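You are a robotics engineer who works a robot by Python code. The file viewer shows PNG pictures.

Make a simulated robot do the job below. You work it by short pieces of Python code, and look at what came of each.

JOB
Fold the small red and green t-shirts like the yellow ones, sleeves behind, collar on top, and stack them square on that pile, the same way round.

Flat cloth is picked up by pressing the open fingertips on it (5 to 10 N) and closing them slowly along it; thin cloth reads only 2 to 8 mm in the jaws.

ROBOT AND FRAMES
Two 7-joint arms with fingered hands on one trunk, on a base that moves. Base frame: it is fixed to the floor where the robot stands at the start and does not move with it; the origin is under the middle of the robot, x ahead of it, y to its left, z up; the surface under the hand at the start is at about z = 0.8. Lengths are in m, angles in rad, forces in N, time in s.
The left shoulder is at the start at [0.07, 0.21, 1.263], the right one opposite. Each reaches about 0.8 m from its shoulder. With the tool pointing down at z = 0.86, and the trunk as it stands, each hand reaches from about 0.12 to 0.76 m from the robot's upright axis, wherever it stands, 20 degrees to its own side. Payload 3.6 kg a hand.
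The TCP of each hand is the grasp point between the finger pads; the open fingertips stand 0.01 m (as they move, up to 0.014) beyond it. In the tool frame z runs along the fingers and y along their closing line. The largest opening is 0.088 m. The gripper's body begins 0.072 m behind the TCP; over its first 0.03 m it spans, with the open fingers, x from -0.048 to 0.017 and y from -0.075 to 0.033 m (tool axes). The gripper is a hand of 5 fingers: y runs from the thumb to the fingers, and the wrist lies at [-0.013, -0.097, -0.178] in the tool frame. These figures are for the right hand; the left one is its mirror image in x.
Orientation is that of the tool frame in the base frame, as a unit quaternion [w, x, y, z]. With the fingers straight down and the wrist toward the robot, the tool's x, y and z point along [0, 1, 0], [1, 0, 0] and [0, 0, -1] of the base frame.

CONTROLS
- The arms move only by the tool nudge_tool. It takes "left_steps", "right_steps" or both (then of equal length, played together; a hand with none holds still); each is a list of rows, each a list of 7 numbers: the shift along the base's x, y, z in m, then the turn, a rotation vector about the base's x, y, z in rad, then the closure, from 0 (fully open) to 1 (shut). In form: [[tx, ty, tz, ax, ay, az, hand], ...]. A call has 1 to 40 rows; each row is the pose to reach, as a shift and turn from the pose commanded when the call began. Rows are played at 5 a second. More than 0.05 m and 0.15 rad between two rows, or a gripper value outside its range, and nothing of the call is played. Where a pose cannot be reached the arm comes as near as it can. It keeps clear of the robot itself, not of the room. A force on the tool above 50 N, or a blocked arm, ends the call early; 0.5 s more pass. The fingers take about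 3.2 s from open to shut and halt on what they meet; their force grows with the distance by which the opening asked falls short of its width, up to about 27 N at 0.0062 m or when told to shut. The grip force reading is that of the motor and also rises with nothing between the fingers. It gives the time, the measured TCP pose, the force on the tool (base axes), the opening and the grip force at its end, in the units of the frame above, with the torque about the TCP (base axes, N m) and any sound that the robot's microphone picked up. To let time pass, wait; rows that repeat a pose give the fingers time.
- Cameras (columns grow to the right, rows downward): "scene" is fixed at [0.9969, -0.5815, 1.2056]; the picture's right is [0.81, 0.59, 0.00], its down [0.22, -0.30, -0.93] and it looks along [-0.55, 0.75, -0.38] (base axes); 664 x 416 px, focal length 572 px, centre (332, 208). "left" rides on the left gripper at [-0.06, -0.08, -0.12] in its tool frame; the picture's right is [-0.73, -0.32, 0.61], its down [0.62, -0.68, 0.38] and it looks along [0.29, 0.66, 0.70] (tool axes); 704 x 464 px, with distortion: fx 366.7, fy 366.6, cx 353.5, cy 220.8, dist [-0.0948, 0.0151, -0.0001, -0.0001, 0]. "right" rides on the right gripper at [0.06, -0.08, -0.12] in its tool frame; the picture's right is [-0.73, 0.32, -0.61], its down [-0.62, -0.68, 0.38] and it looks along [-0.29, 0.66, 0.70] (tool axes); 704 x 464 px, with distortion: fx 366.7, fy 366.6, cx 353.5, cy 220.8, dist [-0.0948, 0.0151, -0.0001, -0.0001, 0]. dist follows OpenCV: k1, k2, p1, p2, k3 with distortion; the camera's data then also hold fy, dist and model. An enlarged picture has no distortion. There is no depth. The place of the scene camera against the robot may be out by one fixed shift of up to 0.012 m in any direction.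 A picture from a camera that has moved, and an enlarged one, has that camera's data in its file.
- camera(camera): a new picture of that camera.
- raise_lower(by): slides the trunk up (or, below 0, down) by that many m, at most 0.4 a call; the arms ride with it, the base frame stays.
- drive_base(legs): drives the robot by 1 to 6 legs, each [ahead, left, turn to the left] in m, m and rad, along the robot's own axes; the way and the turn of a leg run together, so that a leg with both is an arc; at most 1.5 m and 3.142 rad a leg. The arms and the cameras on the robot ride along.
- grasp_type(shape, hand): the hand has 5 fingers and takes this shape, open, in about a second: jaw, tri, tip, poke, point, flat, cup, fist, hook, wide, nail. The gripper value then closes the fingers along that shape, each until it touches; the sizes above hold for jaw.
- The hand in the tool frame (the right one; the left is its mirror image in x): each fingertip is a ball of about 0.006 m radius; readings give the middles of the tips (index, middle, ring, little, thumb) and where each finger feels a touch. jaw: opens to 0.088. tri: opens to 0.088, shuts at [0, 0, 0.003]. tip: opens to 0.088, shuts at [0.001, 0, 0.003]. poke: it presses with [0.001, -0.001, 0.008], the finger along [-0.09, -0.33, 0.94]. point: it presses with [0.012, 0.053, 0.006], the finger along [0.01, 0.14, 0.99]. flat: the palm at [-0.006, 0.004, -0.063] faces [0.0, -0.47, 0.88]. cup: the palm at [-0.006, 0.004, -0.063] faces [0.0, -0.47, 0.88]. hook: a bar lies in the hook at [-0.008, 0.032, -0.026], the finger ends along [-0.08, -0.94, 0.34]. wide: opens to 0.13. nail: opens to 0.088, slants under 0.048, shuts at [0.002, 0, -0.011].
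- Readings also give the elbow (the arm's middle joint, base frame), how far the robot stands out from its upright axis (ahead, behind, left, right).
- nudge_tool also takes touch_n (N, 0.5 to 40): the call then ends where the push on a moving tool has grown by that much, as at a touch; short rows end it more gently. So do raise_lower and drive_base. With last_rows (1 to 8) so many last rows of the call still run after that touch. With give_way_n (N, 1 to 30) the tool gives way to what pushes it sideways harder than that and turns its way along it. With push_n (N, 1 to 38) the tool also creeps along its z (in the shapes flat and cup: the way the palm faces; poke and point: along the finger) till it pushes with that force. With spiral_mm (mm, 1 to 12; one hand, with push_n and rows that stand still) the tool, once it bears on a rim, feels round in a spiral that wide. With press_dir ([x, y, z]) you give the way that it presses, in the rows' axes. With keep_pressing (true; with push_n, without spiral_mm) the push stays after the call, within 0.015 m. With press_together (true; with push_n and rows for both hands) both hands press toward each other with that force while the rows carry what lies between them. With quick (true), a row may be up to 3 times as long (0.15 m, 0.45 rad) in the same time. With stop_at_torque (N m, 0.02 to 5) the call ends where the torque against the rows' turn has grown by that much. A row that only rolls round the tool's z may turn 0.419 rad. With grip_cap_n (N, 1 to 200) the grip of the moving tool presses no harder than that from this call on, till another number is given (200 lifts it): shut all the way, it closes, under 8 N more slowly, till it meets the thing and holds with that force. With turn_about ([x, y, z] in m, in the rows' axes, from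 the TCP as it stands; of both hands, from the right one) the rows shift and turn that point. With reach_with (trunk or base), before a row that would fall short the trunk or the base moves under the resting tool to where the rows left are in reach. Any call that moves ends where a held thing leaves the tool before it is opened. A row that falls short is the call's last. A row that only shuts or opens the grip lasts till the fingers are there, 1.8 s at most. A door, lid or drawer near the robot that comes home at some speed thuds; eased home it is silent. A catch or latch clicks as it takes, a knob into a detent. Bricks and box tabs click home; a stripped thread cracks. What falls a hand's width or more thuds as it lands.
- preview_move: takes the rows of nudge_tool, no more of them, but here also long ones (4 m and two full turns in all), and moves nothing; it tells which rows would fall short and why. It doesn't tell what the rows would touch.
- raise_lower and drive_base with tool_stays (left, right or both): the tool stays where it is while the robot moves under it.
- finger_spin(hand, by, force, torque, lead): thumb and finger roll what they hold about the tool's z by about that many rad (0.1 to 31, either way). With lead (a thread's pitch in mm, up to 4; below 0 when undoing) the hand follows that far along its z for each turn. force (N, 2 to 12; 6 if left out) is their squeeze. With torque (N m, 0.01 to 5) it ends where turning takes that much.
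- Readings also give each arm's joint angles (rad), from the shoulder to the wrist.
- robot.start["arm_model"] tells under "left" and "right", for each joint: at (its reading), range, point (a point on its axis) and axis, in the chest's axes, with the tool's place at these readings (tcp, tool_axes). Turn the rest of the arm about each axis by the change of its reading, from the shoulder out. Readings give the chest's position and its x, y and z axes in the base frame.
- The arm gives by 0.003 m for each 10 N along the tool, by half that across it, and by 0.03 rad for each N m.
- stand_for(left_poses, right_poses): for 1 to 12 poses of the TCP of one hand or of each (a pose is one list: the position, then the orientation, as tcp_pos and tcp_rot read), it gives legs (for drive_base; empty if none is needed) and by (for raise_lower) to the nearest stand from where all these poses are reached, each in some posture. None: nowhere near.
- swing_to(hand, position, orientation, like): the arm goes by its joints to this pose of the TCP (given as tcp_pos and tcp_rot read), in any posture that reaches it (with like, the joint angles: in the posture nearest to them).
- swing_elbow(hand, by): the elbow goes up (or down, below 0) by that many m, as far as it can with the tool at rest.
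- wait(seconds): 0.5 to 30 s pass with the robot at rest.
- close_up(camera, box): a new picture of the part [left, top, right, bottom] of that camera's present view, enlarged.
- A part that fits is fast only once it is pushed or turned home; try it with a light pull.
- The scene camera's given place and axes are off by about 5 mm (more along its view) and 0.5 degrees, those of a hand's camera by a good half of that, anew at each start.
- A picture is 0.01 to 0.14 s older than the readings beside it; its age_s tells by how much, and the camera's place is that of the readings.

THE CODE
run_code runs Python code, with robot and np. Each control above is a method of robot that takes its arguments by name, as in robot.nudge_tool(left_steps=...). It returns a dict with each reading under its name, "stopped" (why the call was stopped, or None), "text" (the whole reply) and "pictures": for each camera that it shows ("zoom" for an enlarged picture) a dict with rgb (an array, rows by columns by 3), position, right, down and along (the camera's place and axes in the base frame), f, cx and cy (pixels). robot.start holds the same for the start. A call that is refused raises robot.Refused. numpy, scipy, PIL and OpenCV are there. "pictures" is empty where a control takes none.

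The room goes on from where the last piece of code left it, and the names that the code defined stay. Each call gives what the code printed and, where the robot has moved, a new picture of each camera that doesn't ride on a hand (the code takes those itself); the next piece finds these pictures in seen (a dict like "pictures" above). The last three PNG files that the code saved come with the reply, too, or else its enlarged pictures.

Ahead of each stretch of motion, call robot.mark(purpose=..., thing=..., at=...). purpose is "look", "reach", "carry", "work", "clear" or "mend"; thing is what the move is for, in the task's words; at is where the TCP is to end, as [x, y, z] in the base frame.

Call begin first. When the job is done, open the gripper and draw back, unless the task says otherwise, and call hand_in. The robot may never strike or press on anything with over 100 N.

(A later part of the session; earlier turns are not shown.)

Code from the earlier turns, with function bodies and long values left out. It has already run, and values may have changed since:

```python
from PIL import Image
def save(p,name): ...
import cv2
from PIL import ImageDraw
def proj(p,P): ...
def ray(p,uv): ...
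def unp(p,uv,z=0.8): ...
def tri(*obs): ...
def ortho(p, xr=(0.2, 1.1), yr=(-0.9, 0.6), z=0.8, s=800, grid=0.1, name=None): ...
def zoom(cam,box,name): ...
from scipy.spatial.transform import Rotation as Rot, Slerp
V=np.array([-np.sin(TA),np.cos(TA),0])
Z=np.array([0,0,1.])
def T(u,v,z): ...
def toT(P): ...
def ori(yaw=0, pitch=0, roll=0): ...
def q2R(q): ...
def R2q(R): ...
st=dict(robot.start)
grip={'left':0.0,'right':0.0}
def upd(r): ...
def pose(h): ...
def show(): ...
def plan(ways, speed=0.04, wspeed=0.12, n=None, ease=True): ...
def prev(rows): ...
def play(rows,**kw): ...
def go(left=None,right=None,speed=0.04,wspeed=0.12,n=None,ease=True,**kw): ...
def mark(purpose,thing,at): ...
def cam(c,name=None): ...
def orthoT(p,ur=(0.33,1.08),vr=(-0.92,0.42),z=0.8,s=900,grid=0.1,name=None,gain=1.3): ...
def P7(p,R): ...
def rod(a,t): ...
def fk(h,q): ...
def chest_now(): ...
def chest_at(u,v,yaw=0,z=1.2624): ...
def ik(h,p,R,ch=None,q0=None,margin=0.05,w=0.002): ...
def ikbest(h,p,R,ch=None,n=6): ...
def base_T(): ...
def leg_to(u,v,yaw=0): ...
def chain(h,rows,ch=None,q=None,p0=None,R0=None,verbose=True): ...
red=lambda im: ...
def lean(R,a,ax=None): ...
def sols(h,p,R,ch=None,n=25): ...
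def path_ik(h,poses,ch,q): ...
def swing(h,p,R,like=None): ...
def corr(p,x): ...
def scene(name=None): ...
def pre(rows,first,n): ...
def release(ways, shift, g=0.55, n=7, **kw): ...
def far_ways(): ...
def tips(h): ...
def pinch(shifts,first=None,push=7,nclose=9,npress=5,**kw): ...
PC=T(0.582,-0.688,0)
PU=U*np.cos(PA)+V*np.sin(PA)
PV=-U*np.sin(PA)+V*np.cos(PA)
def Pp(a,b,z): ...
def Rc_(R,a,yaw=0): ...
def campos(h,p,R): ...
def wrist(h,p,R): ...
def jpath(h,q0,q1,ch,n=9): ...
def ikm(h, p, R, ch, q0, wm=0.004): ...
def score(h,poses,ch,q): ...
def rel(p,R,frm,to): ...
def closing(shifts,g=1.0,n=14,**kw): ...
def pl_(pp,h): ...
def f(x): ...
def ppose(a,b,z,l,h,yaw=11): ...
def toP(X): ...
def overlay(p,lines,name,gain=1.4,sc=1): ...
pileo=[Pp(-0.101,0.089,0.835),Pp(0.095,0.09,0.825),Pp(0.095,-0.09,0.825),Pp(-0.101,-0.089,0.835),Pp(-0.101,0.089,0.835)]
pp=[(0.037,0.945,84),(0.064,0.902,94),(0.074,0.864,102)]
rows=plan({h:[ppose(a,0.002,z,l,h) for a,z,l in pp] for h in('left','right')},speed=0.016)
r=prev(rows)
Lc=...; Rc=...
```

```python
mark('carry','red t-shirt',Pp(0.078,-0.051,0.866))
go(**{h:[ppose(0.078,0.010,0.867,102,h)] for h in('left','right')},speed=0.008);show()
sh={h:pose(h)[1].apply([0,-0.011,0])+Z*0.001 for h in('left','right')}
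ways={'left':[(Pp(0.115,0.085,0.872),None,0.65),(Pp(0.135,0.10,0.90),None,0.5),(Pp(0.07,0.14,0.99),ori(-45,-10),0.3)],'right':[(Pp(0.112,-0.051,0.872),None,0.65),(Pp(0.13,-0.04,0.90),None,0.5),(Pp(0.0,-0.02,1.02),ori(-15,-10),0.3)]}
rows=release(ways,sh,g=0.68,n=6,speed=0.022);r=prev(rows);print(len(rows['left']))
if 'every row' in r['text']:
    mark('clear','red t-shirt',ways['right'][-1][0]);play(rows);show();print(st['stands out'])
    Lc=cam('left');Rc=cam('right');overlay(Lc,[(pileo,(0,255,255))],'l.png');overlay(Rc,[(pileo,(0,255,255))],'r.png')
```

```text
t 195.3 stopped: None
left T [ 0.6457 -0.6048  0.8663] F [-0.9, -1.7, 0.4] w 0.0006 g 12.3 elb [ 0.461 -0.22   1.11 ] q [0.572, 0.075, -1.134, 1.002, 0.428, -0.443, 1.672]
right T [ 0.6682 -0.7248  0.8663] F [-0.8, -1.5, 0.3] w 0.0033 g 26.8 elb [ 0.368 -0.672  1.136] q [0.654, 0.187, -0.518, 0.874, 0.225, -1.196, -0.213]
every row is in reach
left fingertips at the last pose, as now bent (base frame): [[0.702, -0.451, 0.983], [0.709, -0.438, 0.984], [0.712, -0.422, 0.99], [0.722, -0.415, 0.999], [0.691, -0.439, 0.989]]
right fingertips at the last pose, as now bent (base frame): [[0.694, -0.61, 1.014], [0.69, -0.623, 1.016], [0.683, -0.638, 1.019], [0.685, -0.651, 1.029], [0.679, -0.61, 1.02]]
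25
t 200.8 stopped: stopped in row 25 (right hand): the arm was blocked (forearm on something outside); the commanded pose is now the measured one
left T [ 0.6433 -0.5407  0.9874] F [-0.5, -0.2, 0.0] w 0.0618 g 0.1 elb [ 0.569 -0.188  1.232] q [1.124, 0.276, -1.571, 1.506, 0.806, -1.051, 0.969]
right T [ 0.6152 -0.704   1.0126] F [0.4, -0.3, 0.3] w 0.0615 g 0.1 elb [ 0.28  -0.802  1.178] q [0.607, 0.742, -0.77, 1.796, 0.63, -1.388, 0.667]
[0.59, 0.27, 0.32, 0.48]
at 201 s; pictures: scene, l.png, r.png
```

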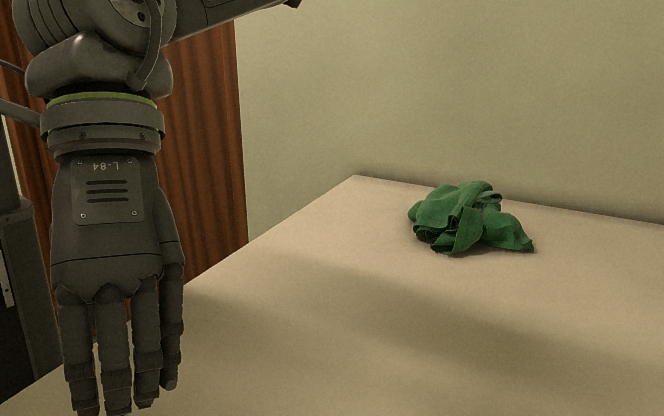

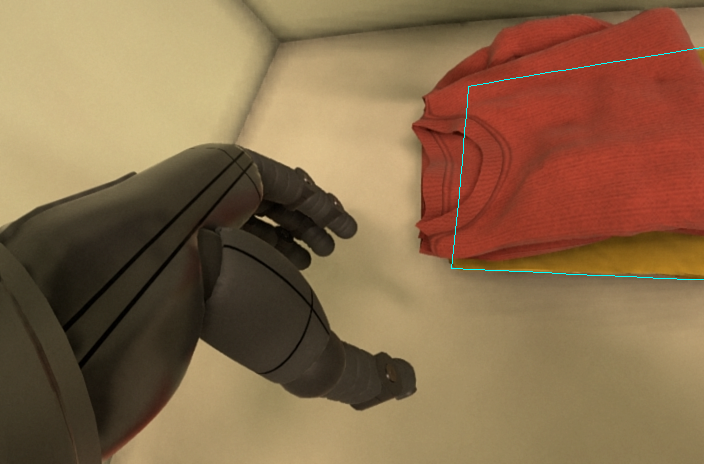

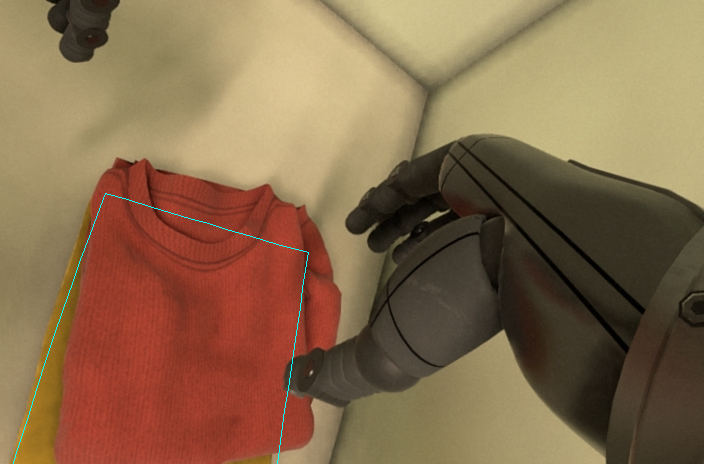

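```python
grip['left']=0.3;grip['right']=0.3
mark('mend','right elbow off the wall',pose('right')[0])
r=upd(robot.swing_elbow(hand='right',by=-0.04));show();print(r['text'][:300])
Lc=cam('left');Rc=cam('right')
def orthoP(p,z=0.85,ar=(-0.16,0.17),br=(-0.17,0.15),s=2400,name=None,gain=1.5):
    W=int((br[1]-br[0])*s);H=int((ar[1]-ar[0])*s);a,b=np.meshgrid(np.arange(W),np.arange(H))
    P=PC+(ar[1]-b/s)[...,None]*PU+(br[1]-a/s)[...,None]*PV+Z*z;m=proj(p,P).astype(np.float32)
    I=Image.fromarray(np.clip(cv2.remap(p['rgb'],m[...,0],m[...,1],cv2.INTER_CUBIC).astype(float)*gain,0,255).astype(np.uint8));d=ImageDraw.Draw(I,'RGBA')
    for x in np.arange(-0.16,0.17,0.02):
        v=(ar[1]-x)*s;d.line([(0,v),(W,v)],fill=(0,255,255,50));d.text((2,v-10),f'{x:.2f}',fill=(0,80,255))
        u=(br[1]-x)*s;d.line([(u,0),(u,H)],fill=(0,255,255,50));d.text((u+2,2),f'{x:.2f}',fill=(0,80,255))
    q=toP(pileo);d.line([((br[1]-k[1])*s,(ar[1]-k[0])*s) for k in q],fill=(255,255,255,255))
    if name: I.save(name)
    return I
orthoP(Rc,name='or.png');orthoP(Lc,name='ol.png')
for n,a,b in (('Lcollar',(416,224),(145,159)),('Rcollar',(412,126),(269,185)),('Rfold',(668,9),(312,443)),('Lsh',(440,256),(100,180))):
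    X,e=tri((Lc,a),(Rc,b));print(n,toP(X),np.round(e,4))
print(toP(Lc['position']),toP(Rc['position']))
```

```text
t 201.4 stopped: None
left T [ 0.6433 -0.5409  0.9877] F [-0.5, 0.2, -0.6] w 0.0618 g 0.1 elb [ 0.569 -0.188  1.232] q [1.124, 0.276, -1.571, 1.508, 0.805, -1.051, 0.97]
right T [ 0.6148 -0.7043  1.0128] F [0.4, -0.2, 0.7] w 0.0615 g 0.1 elb [ 0.278 -0.797  1.171] q [0.576, 0.717, -0.717, 1.798, 0.611, -1.408, 0.635]
time_s: 201.4
left_tcp_pos: [0.7154, -0.4411, 0.9877]
left_tcp_rot: [-0.049, 0.87, 0.484, -0.079]
left_ft_force: [-0.5, 0.2, -0.6]
left_torque: [-0.08, -0.08, 0.03]
left_width: 0.0618
left_grip_force: 0.1
left_shape: jaw
left_fingertips: [[-0.005, 0.0361, 0.0045], [0.0099, 0.0367, 0.0032], [0.023, 0
Lcollar [0.1099 0.0698 0.8808] [0.0001 0.0001]
Rcollar [ 0.1296 -0.0235  0.8683] [0.0003 0.0003]
Rfold [-0.0612 -0.0968  0.8728] [0.0022 0.0022]
Lsh [0.0898 0.0913 0.8736] [0.0014 0.0014]
[0.0125 0.149  1.1233] [0.0028 0.058  1.1445]
at 201 s; pictures: scene, or.png, ol.png
```

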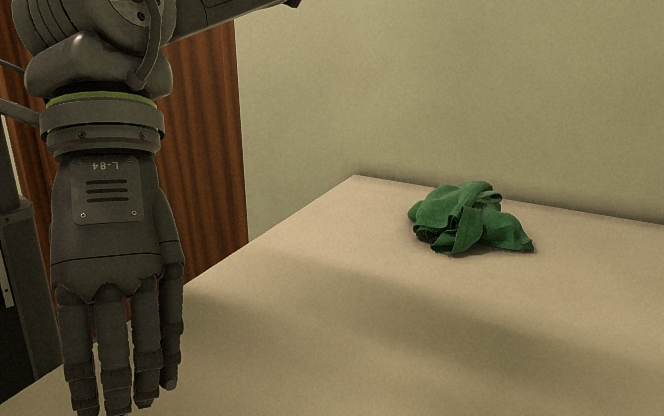

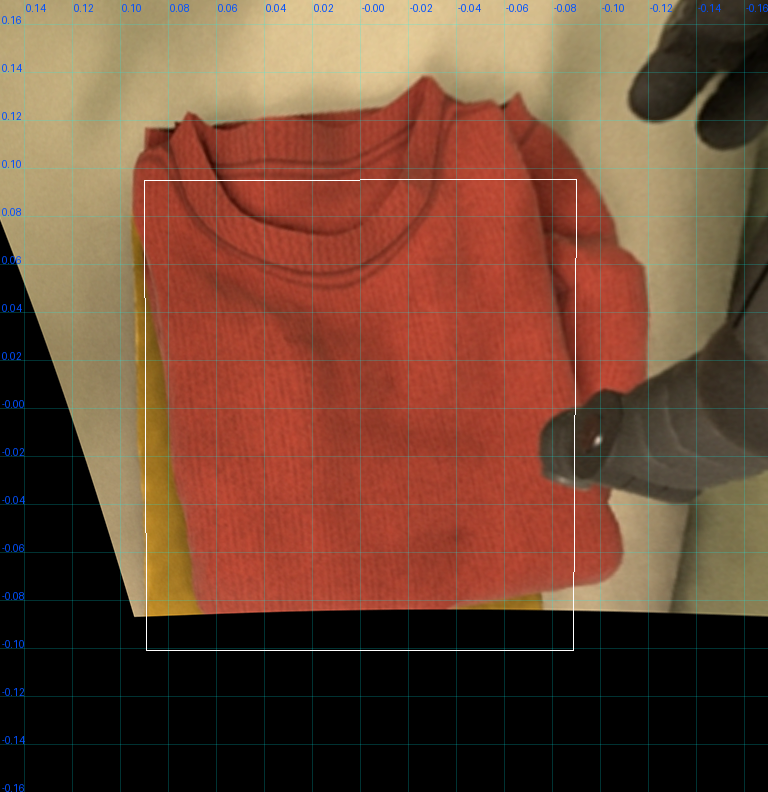

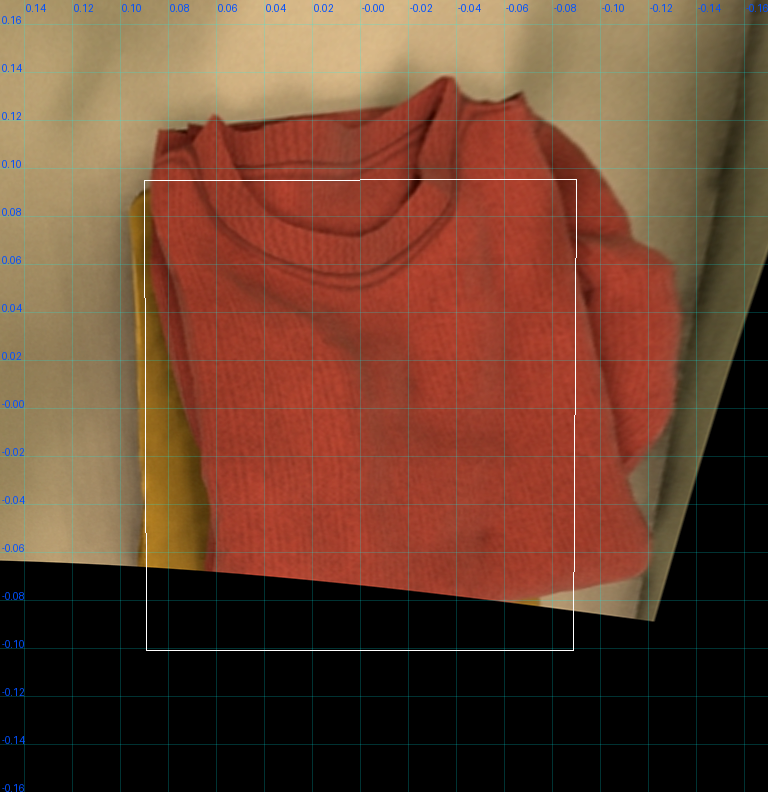

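```python
mark('mend','red t-shirt',pose('right')[0]+V*0.092)
upd(robot.drive_base(legs=[leg_to(0.18,-0.262,-15)]));show();print(base_T(),st['stands out'])
Lc=cam('left','l.png');Rc2=cam('right','r.png');orthoP(Rc2,z=0.86,name='or.png');
```

```text
t 203.3 stopped: None
left T [ 0.6571 -0.4472  0.9878] F [-0.3, 0.4, -0.2] w 0.0618 g 0.1 elb [ 0.583 -0.093  1.232] q [1.124, 0.276, -1.571, 1.508, 0.805, -1.051, 0.97]
right T [ 0.6291 -0.6103  1.0124] F [0.3, 0.2, 0.1] w 0.0615 g 0.2 elb [ 0.293 -0.702  1.17 ] q [0.576, 0.716, -0.717, 1.796, 0.609, -1.41, 0.635]
(np.float64(0.1800399024420821), np.float64(-0.25938335245085714), np.float64(-14.874423084978304)) [0.59, 0.27, 0.32, 0.48]
at 203 s; pictures: scene, l.png, r.png, or.png
```

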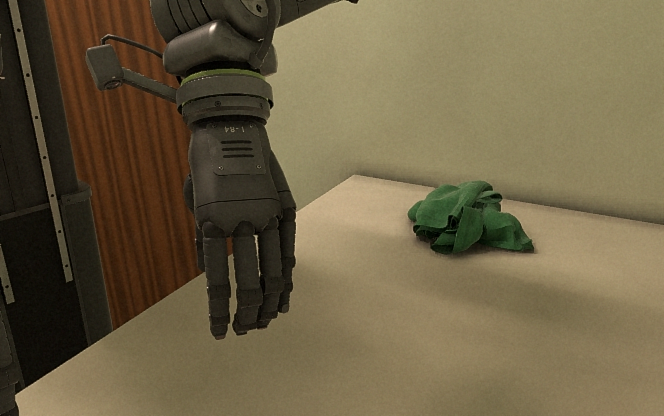

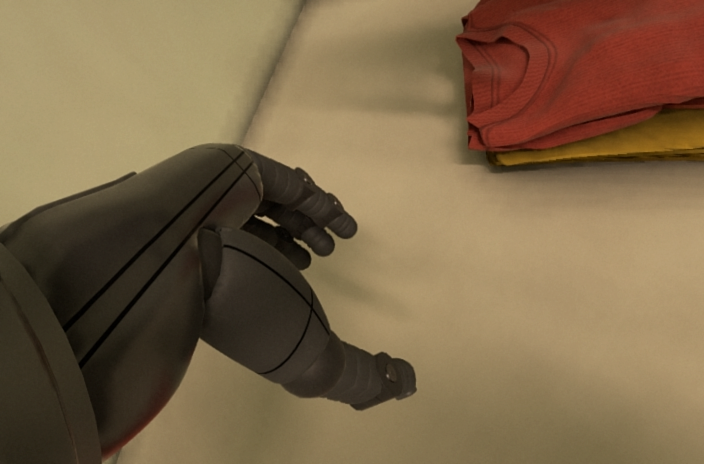

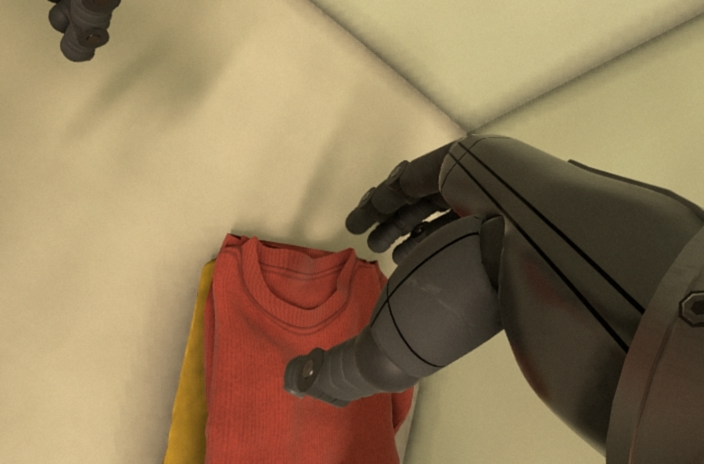

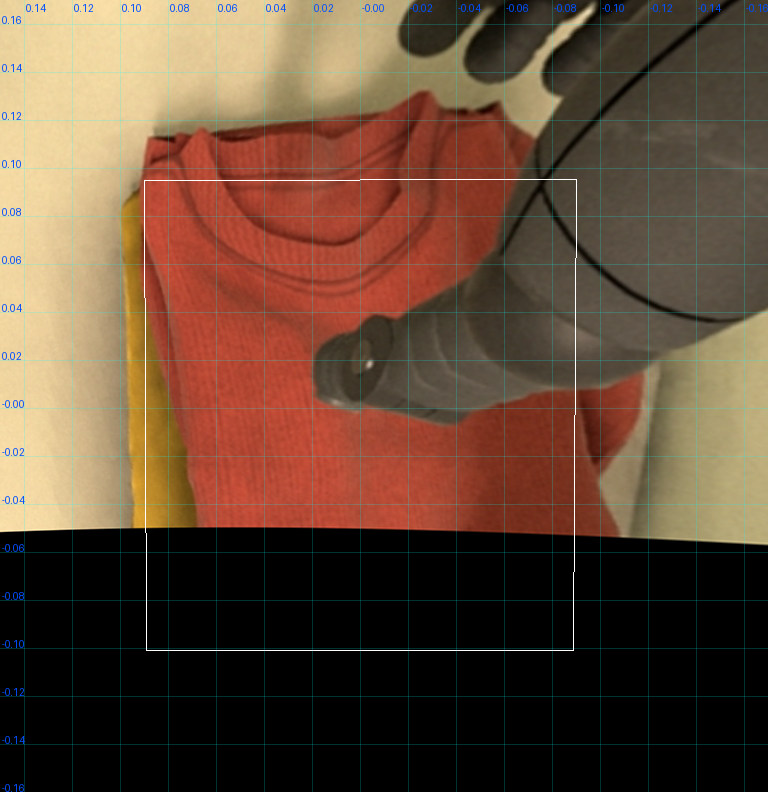

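```python
c0=Pp(0.012,-0.002,0)
rows=plan({'left':[(Pp(0.02,0.20,0.99),ori(-50,-8),0.3),(Pp(-0.025,0.17,0.99),ori(-52,-8),0.3)],'right':[(c0+Z*0.92,ori(-15),0),(c0+Z*0.875,ori(-15),0)]},speed=0.03);r=prev(rows)
if 'every row' in r['text']:
    mark('mend','red t-shirt',c0+Z*0.853);play(rows);show()
    La=cam('left');orthoP(La,z=0.85,name='o0.png')
    r=go(right=[(c0+Z*0.853,None,0)],speed=0.008,touch_n=3);show()
    Lc=cam('left','l.png');orthoP(Lc,z=0.85,name='ol.png')
```

```text
every row is in reach
left fingertips at the last pose, as now bent (base frame): [[0.619, -0.47, 0.981], [0.63, -0.459, 0.982], [0.639, -0.45, 0.985], [0.65, -0.443, 0.996], [0.57, -0.416, 0.992]]
right fingertips at the last pose, as now bent (base frame): [[0.725, -0.592, 0.873], [0.723, -0.606, 0.873], [0.722, -0.62, 0.876], [0.722, -0.633, 0.887], [0.652, -0.588, 0.872]]
t 205.5 stopped: None
left T [ 0.5269 -0.5244  0.9903] F [-0.1, 0.2, -0.5] w 0.0618 g 0.0 elb [ 0.557 -0.175  1.218] q [1.087, -0.003, -1.669, 1.58, 0.641, -1.222, 1.082]
right T [ 0.5943 -0.6865  0.875 ] F [0.5, -0.7, 0.7] w 0.0879 g 0.0 elb [ 0.225 -0.709  1.157] q [0.307, 0.827, -0.764, 1.538, 0.414, -0.737, 0.724]
t 207.5 stopped: stopped in row 5 (right hand): the force on the tool changed by as much as was asked; the commanded pose now lies on the row's line, as far along as the tool got
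left T [ 0.5269 -0.5246  0.9902] F [-0.2, 0.1, -0.2] w 0.0618 g 0.1 elb [ 0.557 -0.175  1.218] q [1.087, -0.005, -1.669, 1.578, 0.642, -1.22, 1.08]
right T [ 0.5947 -0.6874  0.8611] F [-0.1, 0.0, 2.9] w 0.0819 g 0.1 elb [ 0.228 -0.704  1.152] q [0.305, 0.799, -0.77, 1.484, 0.403, -0.7, 0.712]
at 208 s; pictures: scene, o0.png, l.png, ol.png
```

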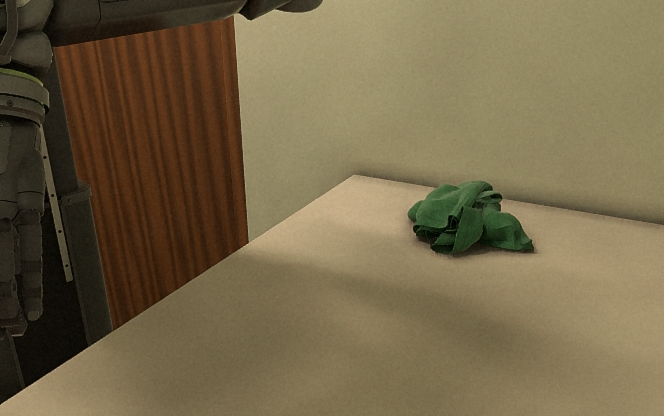

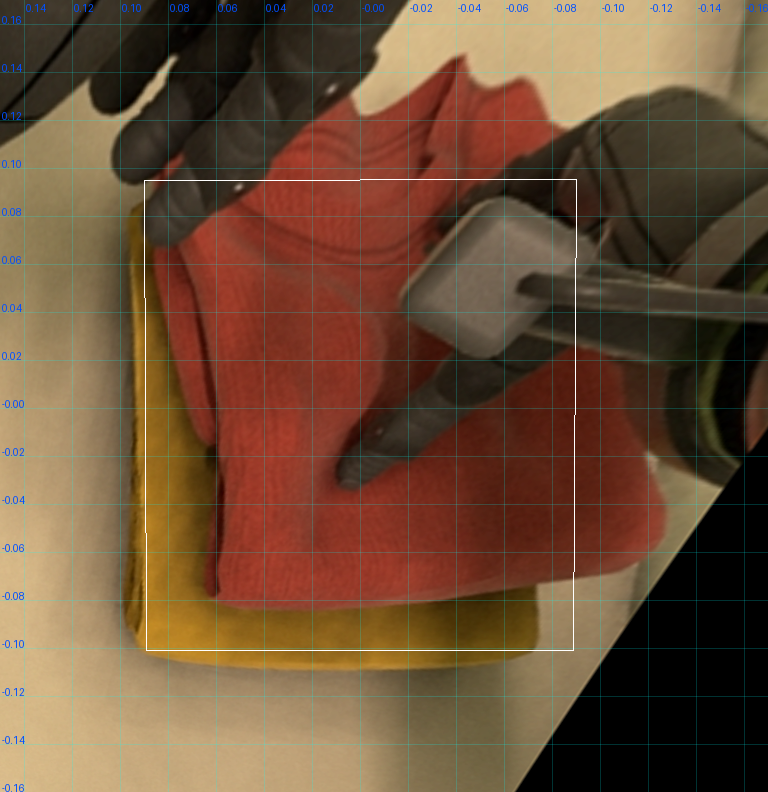

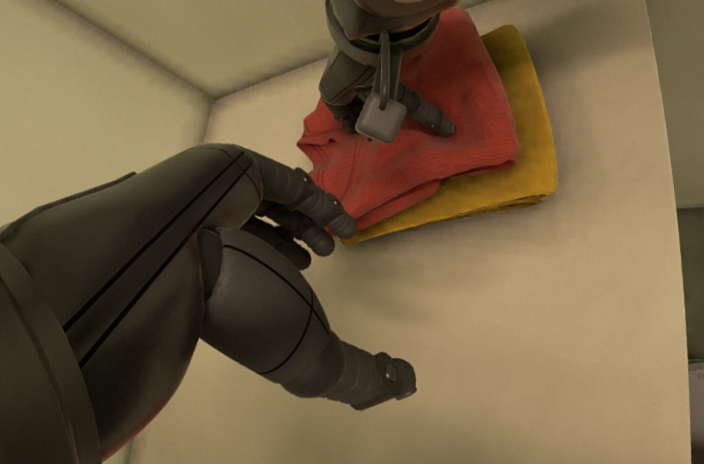

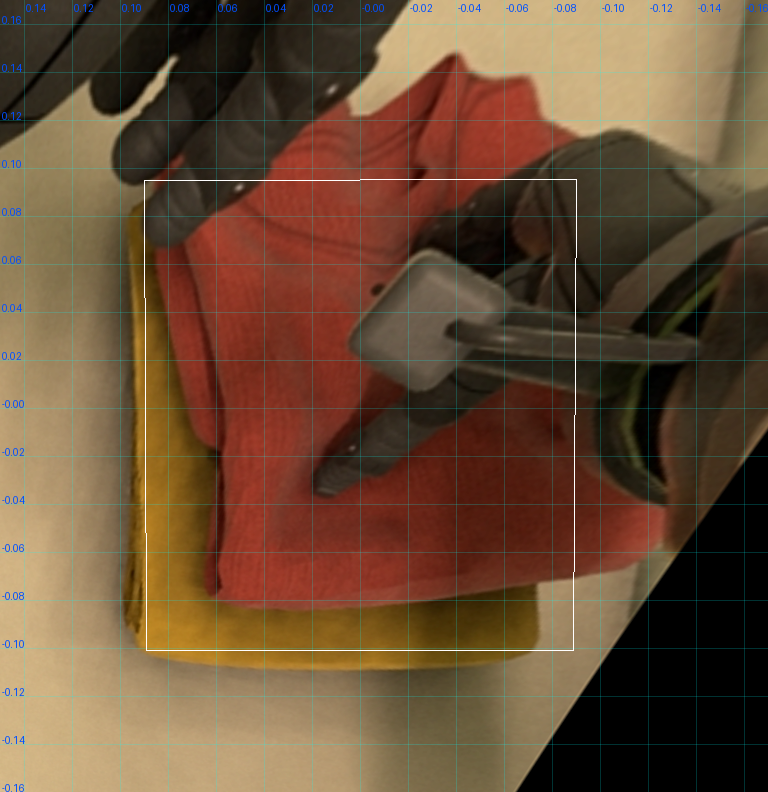

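```python
p,R=pose('right')
tgt=p+PU*(-0.020)+PV*0.003+Z*0.001
mark('mend','red t-shirt',tgt)
go(right=[(tgt,Rot.from_euler('z',np.radians(-9))*R,0)],speed=0.004,wspeed=0.04);show()
Lc=cam('left','l.png');orthoP(Lc,z=0.85,name='ol.png');
```

```text
t 209.5 stopped: None
left T [ 0.527  -0.5245  0.9903] F [-0.3, 0.4, 0.0] w 0.0618 g 0.2 elb [ 0.557 -0.175  1.218] q [1.087, -0.003, -1.669, 1.58, 0.641, -1.222, 1.082]
right T [ 0.5744 -0.6881  0.8627] F [2.5, -0.3, 2.0] w 0.078 g 0.0 elb [ 0.207 -0.699  1.144] q [0.201, 0.794, -0.679, 1.576, 0.253, -0.808, 0.906]
at 210 s; pictures: scene, l.png, ol.png
```

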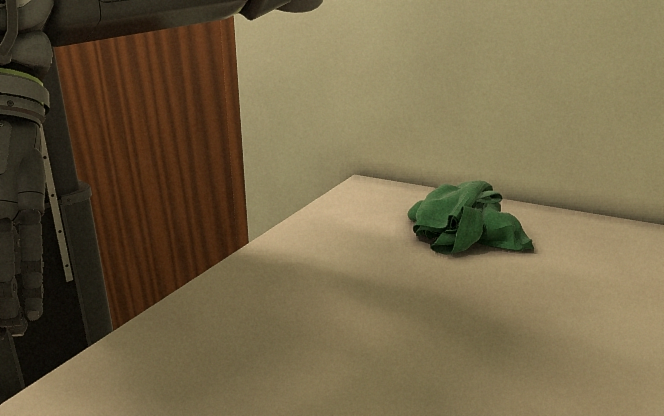

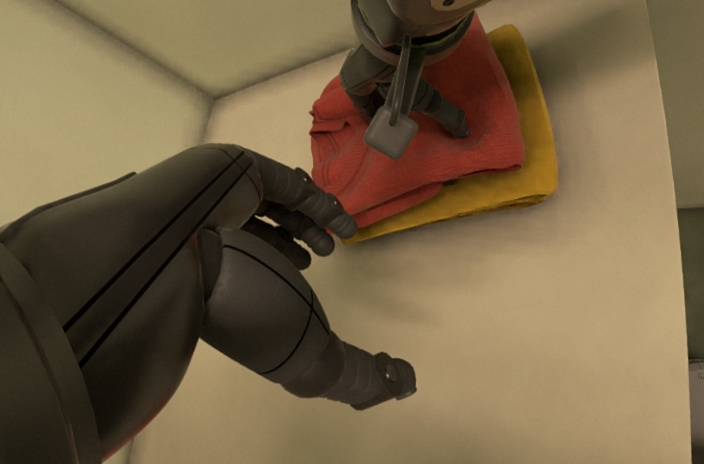

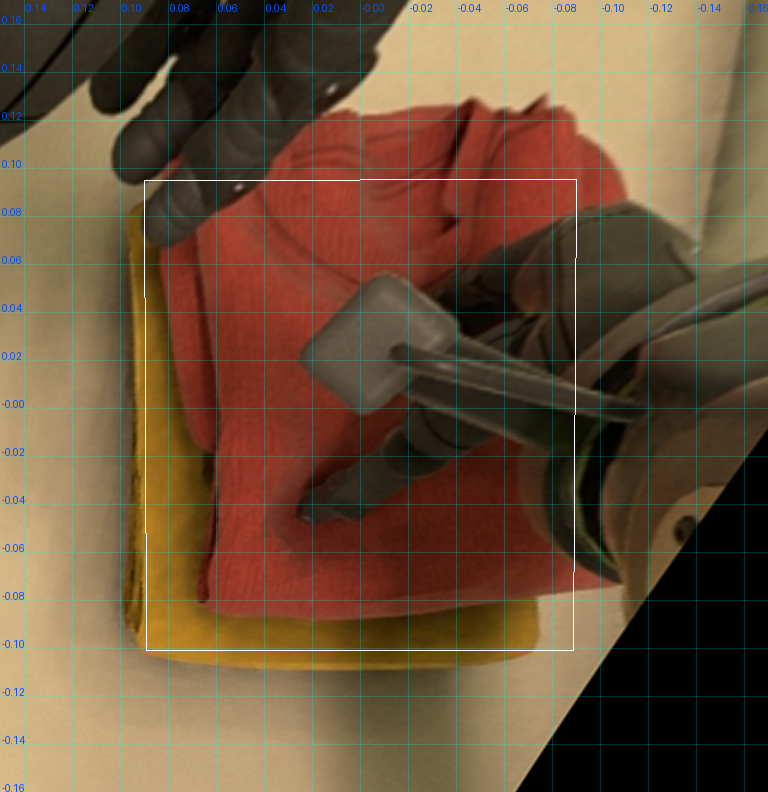

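```python
mark('mend','red t-shirt',p)
go(right=[(p+Z*0.001-PU*0.001,R,0)],speed=0.005,wspeed=0.05)
rows=plan({'right':[(p+Z*0.035,R,0),(Pp(-0.10,-0.015,0.925),ori(5,10),0.3)]},speed=0.025);r=prev(rows)
mark('mend','red t-shirt',Pp(-0.075,-0.02,0.86));play(rows);show()
Lc=cam('left','l.png');Rc=cam('right','r.png');orthoP(Lc,z=0.855,name='ol.png');
```

```text
every row is in reach
right fingertips at the last pose, as now bent (base frame): [[0.634, -0.626, 0.932], [0.637, -0.64, 0.931], [0.64, -0.653, 0.933], [0.638, -0.667, 0.949], [0.542, -0.652, 0.915]]
t 213.4 stopped: None
left T [ 0.5272 -0.5243  0.9903] F [-0.4, 0.0, -0.1] w 0.0618 g 0.0 elb [ 0.558 -0.174  1.218] q [1.087, -0.002, -1.669, 1.58, 0.642, -1.22, 1.08]
right T [ 0.4871 -0.7212  0.9238] F [0.8, 0.2, -0.8] w 0.0618 g 0.0 elb [ 0.129 -0.766  1.262] q [-0.134, 1.299, -0.607, 1.806, 0.435, -0.166, 0.682]
at 213 s; pictures: scene, l.png, r.png, ol.png
```

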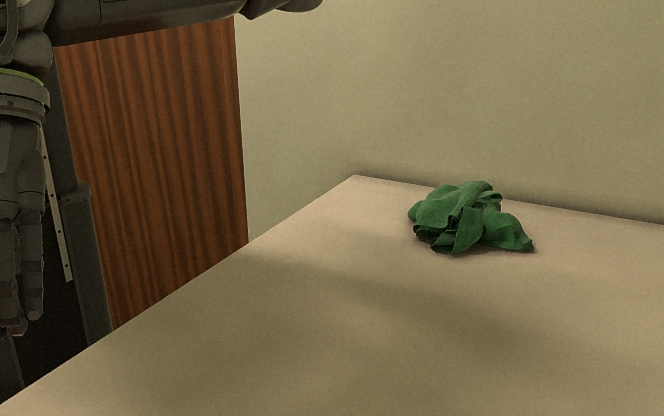

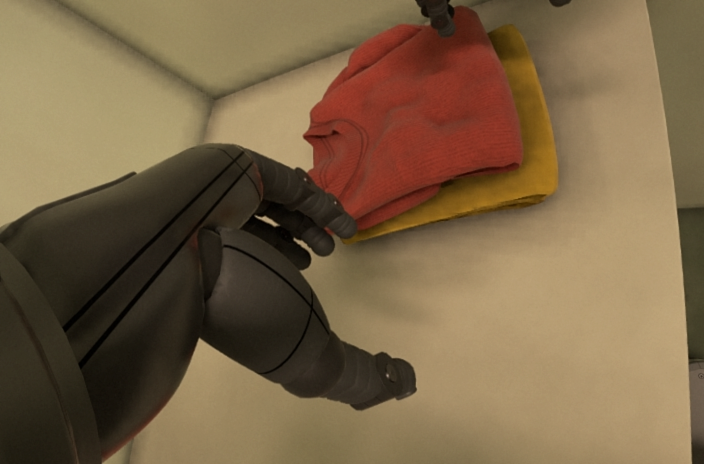

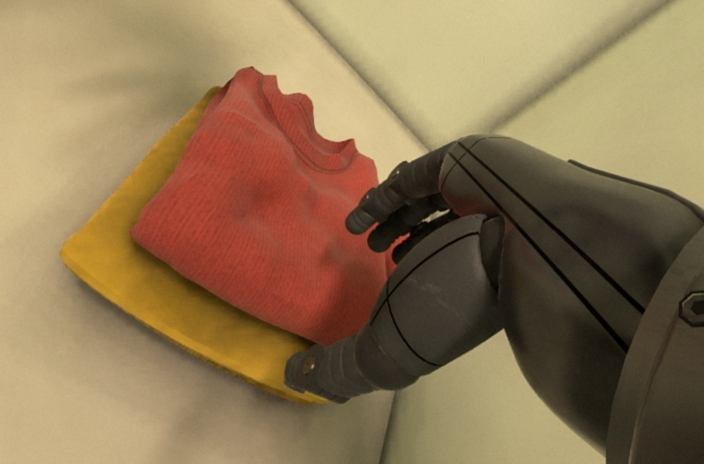

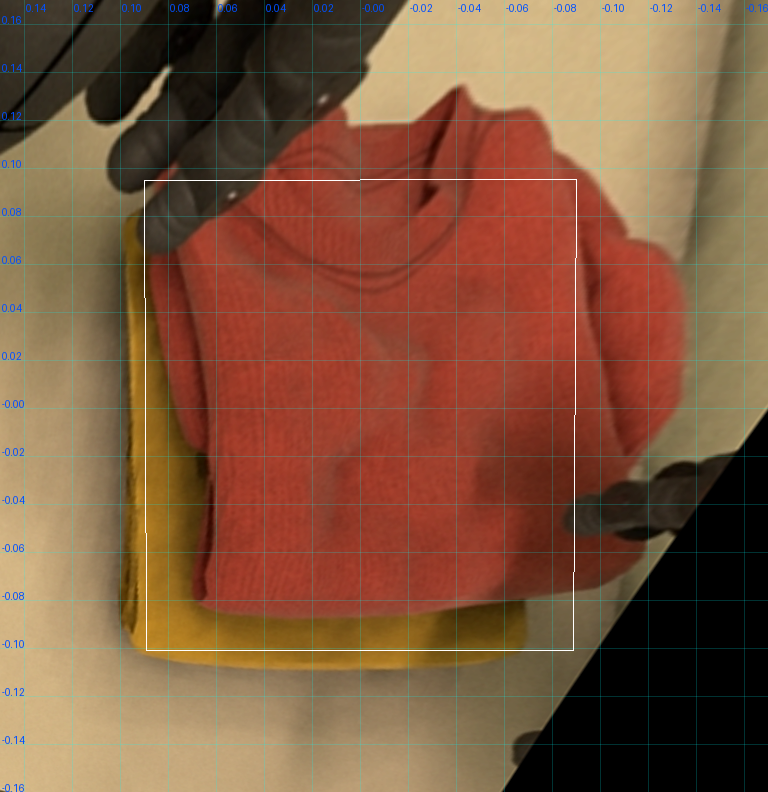

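```python
for n,a,b in (('Ycorner',(556,194),(61,253)),('Rcorner',(521,167),(132,235)),('Rcollar',(304,135),(353,139)),('Ysh',(344,244),(216,87))):
    X,e=tri((Lc,a),(Rc,b));print(n,toP(X),np.round(e,4))
print(toP(unp(Rc,[(180,272),(240,310),(310,341)],0.848)),toP(unp(Rc,[(120,310),(200,360),(300,402)],0.828)))
orthoP(Rc,z=0.85,name='or.png');
```

```text
Ycorner [-0.1001  0.0888  0.8343] [0.0003 0.0003]
Rcorner [-0.0814  0.0675  0.8504] [0.0002 0.0002]
Rcollar [ 0.1203 -0.0296  0.8676] [0.0006 0.0006]
Ysh [0.0888 0.093  0.8382] [0.0016 0.0016]
[[-0.0841  0.0377  0.848 ]
 [-0.0858 -0.0005  0.848 ]
 [-0.0808 -0.0488  0.848 ]] [[-0.1082  0.0514  0.828 ]
 [-0.1122  0.0031  0.828 ]
 [-0.1089 -0.0637  0.828 ]]
at 213 s; pictures: or.png
```

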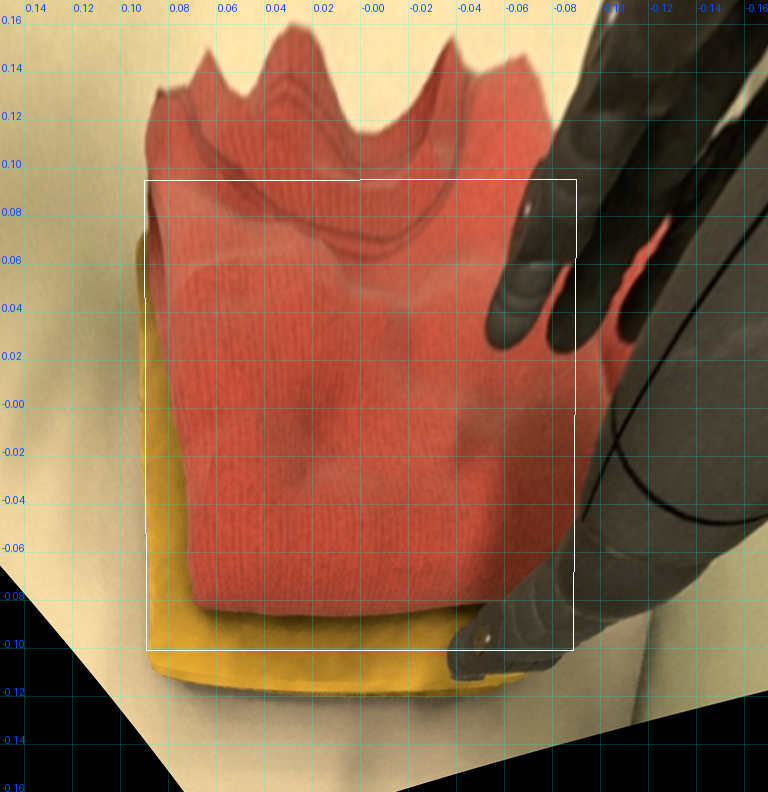

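```python
Rp=ori(12,14)
rows=plan({'right':[(Pp(-0.078,-0.014,0.885),Rp,0.58),(Pp(-0.074,-0.014,0.858),Rp,0.62)]},speed=0.015);r=prev(rows)
mark('mend','red t-shirt',Pp(-0.07,-0.014,0.858));play(rows,touch_n=6);show();print(toP(pose('right')[0]+pose('right')[1].apply(np.array(st['right_fingertips']))))
closing({'right':PU*0.008+Z*0.001},n=7);show()
Lc=cam('left','l.png');Rc=cam('right','r.png')
```

```text
every row is in reach
right fingertips at the last pose, as now bent (base frame): [[0.642, -0.616, 0.865], [0.647, -0.629, 0.865], [0.652, -0.642, 0.867], [0.653, -0.654, 0.878], [0.578, -0.644, 0.847]]
t 216.8 stopped: None
left T [ 0.5269 -0.5244  0.9903] F [0.2, 0.0, -0.2] w 0.0618 g 0.0 elb [ 0.558 -0.174  1.218] q [1.087, -0.002, -1.669, 1.58, 0.641, -1.22, 1.082]
right T [ 0.5114 -0.7146  0.8586] F [0.5, -0.5, 0.1] w 0.0345 g 0.1 elb [ 0.176 -0.755  1.221] q [0.26, 1.141, -1.084, 1.477, 0.489, 0.096, 0.55]
[[-0.051  -0.0086  0.8617]
 [-0.0506 -0.0216  0.8612]
 [-0.0515 -0.0357  0.8634]
 [-0.0515 -0.0482  0.8745]
 [-0.0962 -0.0137  0.8509]]
t 219.0 stopped: None
left T [ 0.527  -0.5242  0.9903] F [-0.3, -0.3, -0.2] w 0.0618 g 0.0 elb [ 0.557 -0.175  1.218] q [1.087, -0.003, -1.669, 1.58, 0.641, -1.22, 1.08]
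right T [ 0.5194 -0.7133  0.86  ] F [0.7, 0.6, 2.4] w 0.0 g 23.7 elb [ 0.183 -0.755  1.22 ] q [0.305, 1.133, -1.121, 1.468, 0.483, 0.087, 0.565]
at 219 s; pictures: scene, l.png, r.png
```

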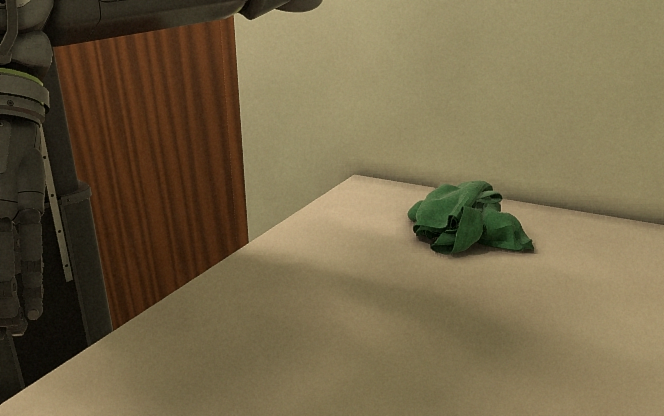

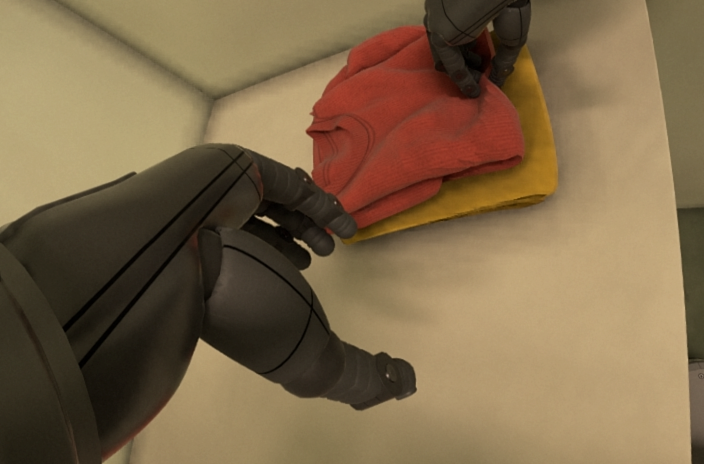

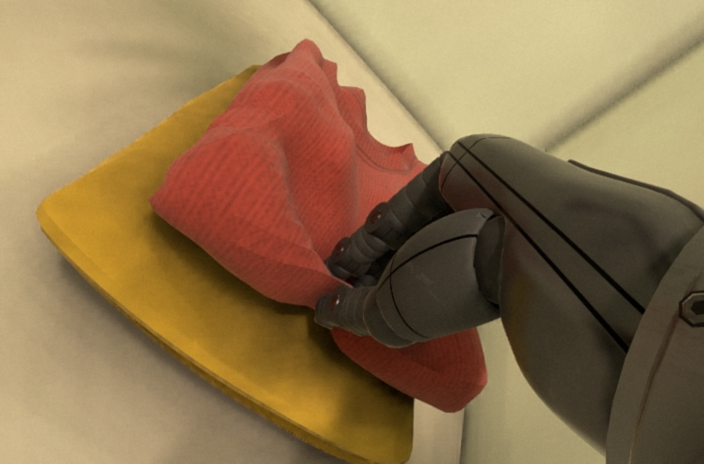

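```python
p,R=pose('right')
w=[(p+Z*0.014-PU*0.006+PV*0.004,R,1),(p+Z*0.014-PU*0.026+PV*0.022,Rot.from_euler('z',np.radians(-7))*R,1)]
mark('mend','red t-shirt',w[-1][0]);go(right=w,speed=0.008);show()
Lc=cam('left','l.png');Rc=cam('right','r.png');orthoP(Lc,z=0.858,name='ol.png');
```

```text
t 221.2 stopped: None
left T [ 0.527  -0.5245  0.9903] F [0.1, 0.0, -0.3] w 0.0618 g 0.0 elb [ 0.557 -0.175  1.218] q [1.087, -0.003, -1.669, 1.578, 0.642, -1.22, 1.08]
right T [ 0.4897 -0.6971  0.8735] F [1.6, 0.1, -0.9] w 0.0 g 27.4 elb [ 0.12  -0.732  1.2  ] q [-0.202, 1.066, -0.527, 1.681, 0.412, -0.115, 0.497]
at 221 s; pictures: scene, l.png, r.png, ol.png
```

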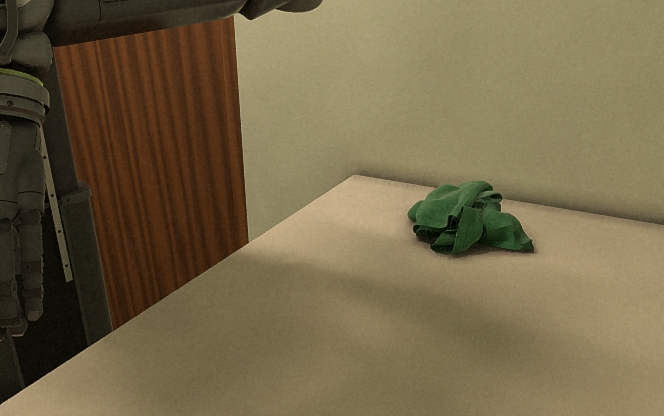

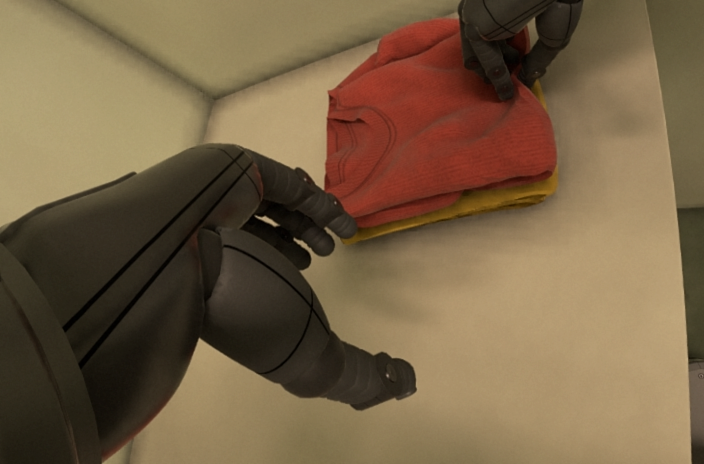

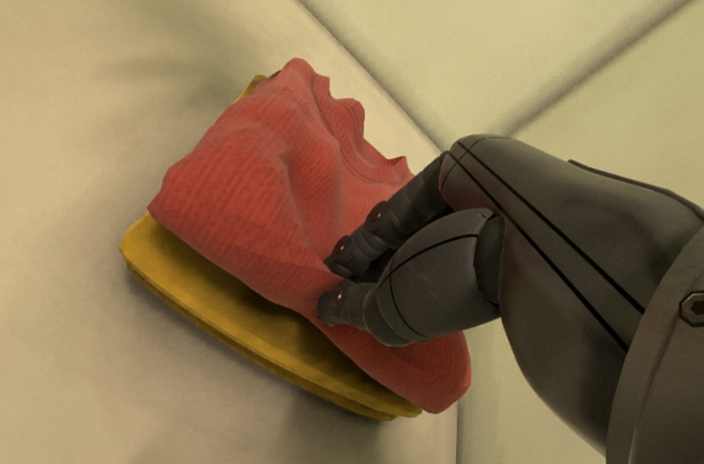

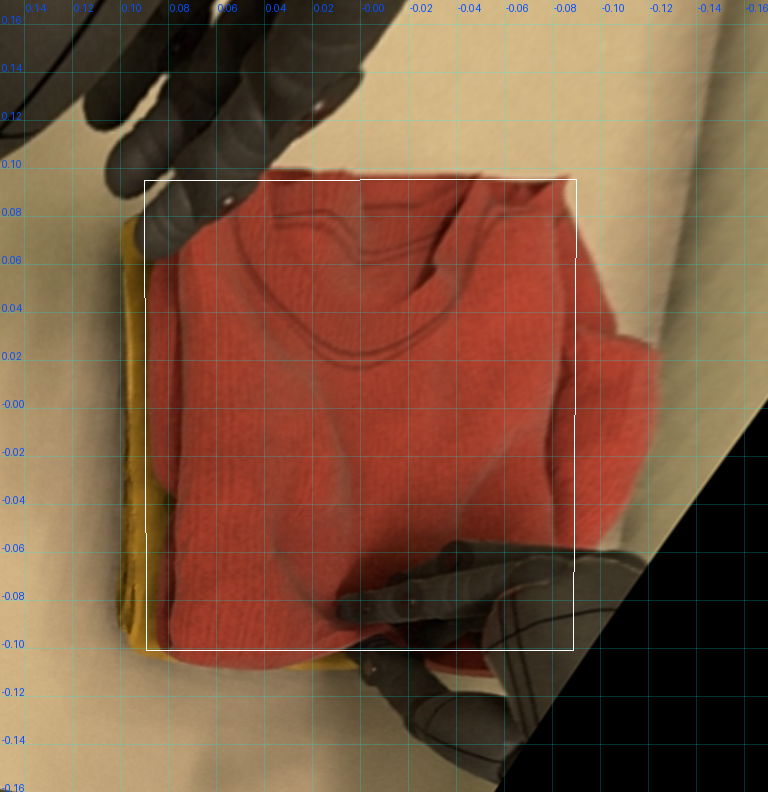

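```python
p,R=pose('right')
mark('mend','red t-shirt',p-Z*0.012)
go(right=[(p-Z*0.011+PU*0.004,R,1)],speed=0.008)
rows=release({'right':[(p+Z*0.03-PU*0.004,R,0.6),(Pp(-0.08,-0.03,0.96),ori(-15,5),0.7)]},{'right':-PU*0.006+Z*0.002},g=0.6,n=6,speed=0.025);r=prev(rows)
mark('clear','red t-shirt',Pp(-0.08,-0.03,0.96));play(rows);show()
Lc=cam('left','l.png');Rc=cam('right','r.png');orthoP(Lc,z=0.858,name='ol.png');
```

```text
every row is in reach
right fingertips at the last pose, as now bent (base frame): [[0.617, -0.644, 0.956], [0.614, -0.658, 0.956], [0.607, -0.672, 0.959], [0.606, -0.685, 0.969], [0.603, -0.649, 0.955]]
t 225.9 stopped: None
left T [ 0.5269 -0.5245  0.9904] F [0.3, -0.1, -0.2] w 0.0618 g 0.0 elb [ 0.557 -0.175  1.218] q [1.087, -0.003, -1.669, 1.58, 0.641, -1.22, 1.08]
right T [ 0.5092 -0.7322  0.9592] F [0.0, 0.3, -0.2] w 0.0267 g 0.1 elb [ 0.117 -0.741  1.215] q [-0.246, 1.098, -0.225, 1.948, 0.471, -0.705, 0.717]
at 226 s; pictures: scene, l.png, r.png, ol.png
```

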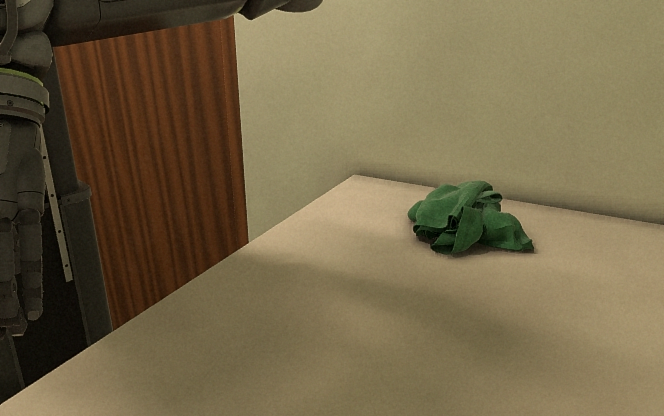

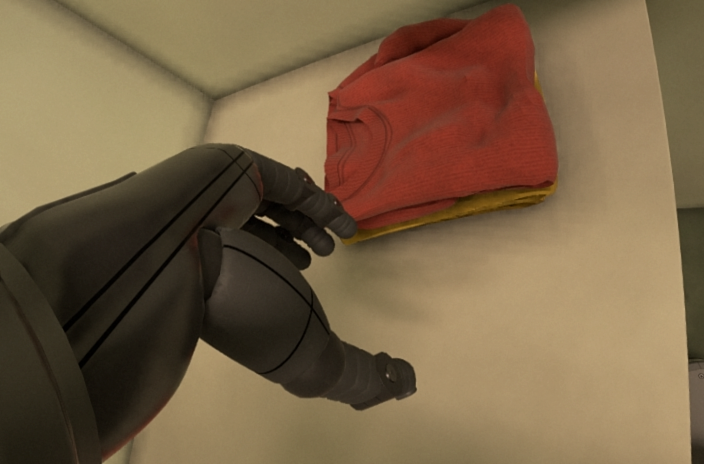

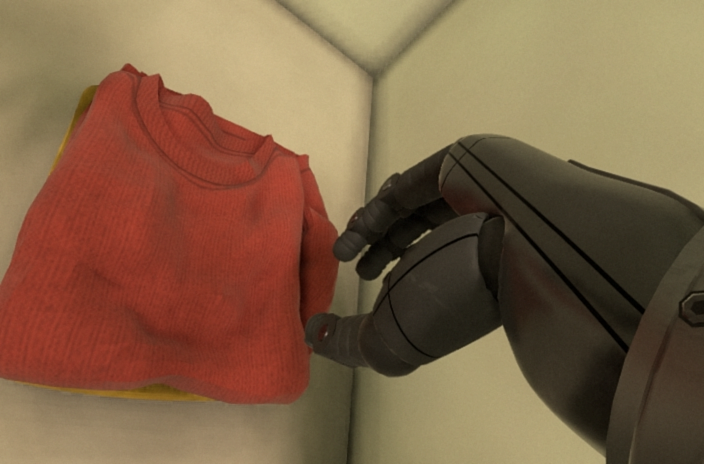

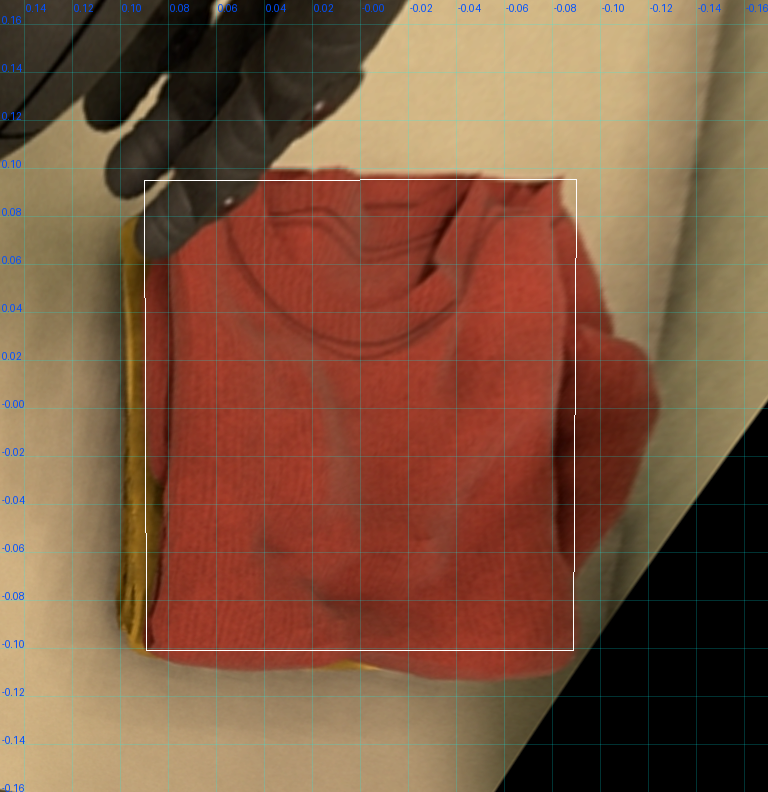

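```python
for n,a,b in (('bulge',(405,26),(337,240)),('Rcollar',(329,108),(269,134)),('Rsh',(329,92),(306,154)),('Rfold',(510,4),(305,395))):
    X,e=tri((Lc,a),(Rc,b));print(n,toP(X),np.round(e,4))
orthoP(Rc,z=0.862,name='or.png');zoom('left',[310,0,570,170],'z1.png');print(toP(Rc['position']))
Rt_=ori(-60,22)
print(toT(Pp(-0.01,-0.13,0.85)),wrist('right',Pp(-0.01,-0.13,0.85),Rt_),toT(Pp(-0.01,-0.13,0.85)+Rt_.apply([[-0.048,0.035,-0.05],[-0.048,0.06,-0.1],[-0.036,0.02,-0.02]])))
```

```text
bulge [-0.0197 -0.071   0.9027] [0.0027 0.0027]
Rcollar [ 0.0671 -0.0265  0.8902] [0.002 0.002]
Rsh [ 0.0878 -0.0742  0.8658] [0.0004 0.0004]
Rfold [-0.1079 -0.0649  0.8764] [0.0029 0.0029]
(461, 704, 3)
[-0.1345  0.0627  1.0722]
[ 0.5959 -0.8176  0.85  ] [ 0.5063 -0.6885  0.9787] [[ 0.5611 -0.8535  0.9095]
 [ 0.5634 -0.8574  0.9652]
 [ 0.5702 -0.8452  0.876 ]]
at 226 s; pictures: or.png, z1.png
```

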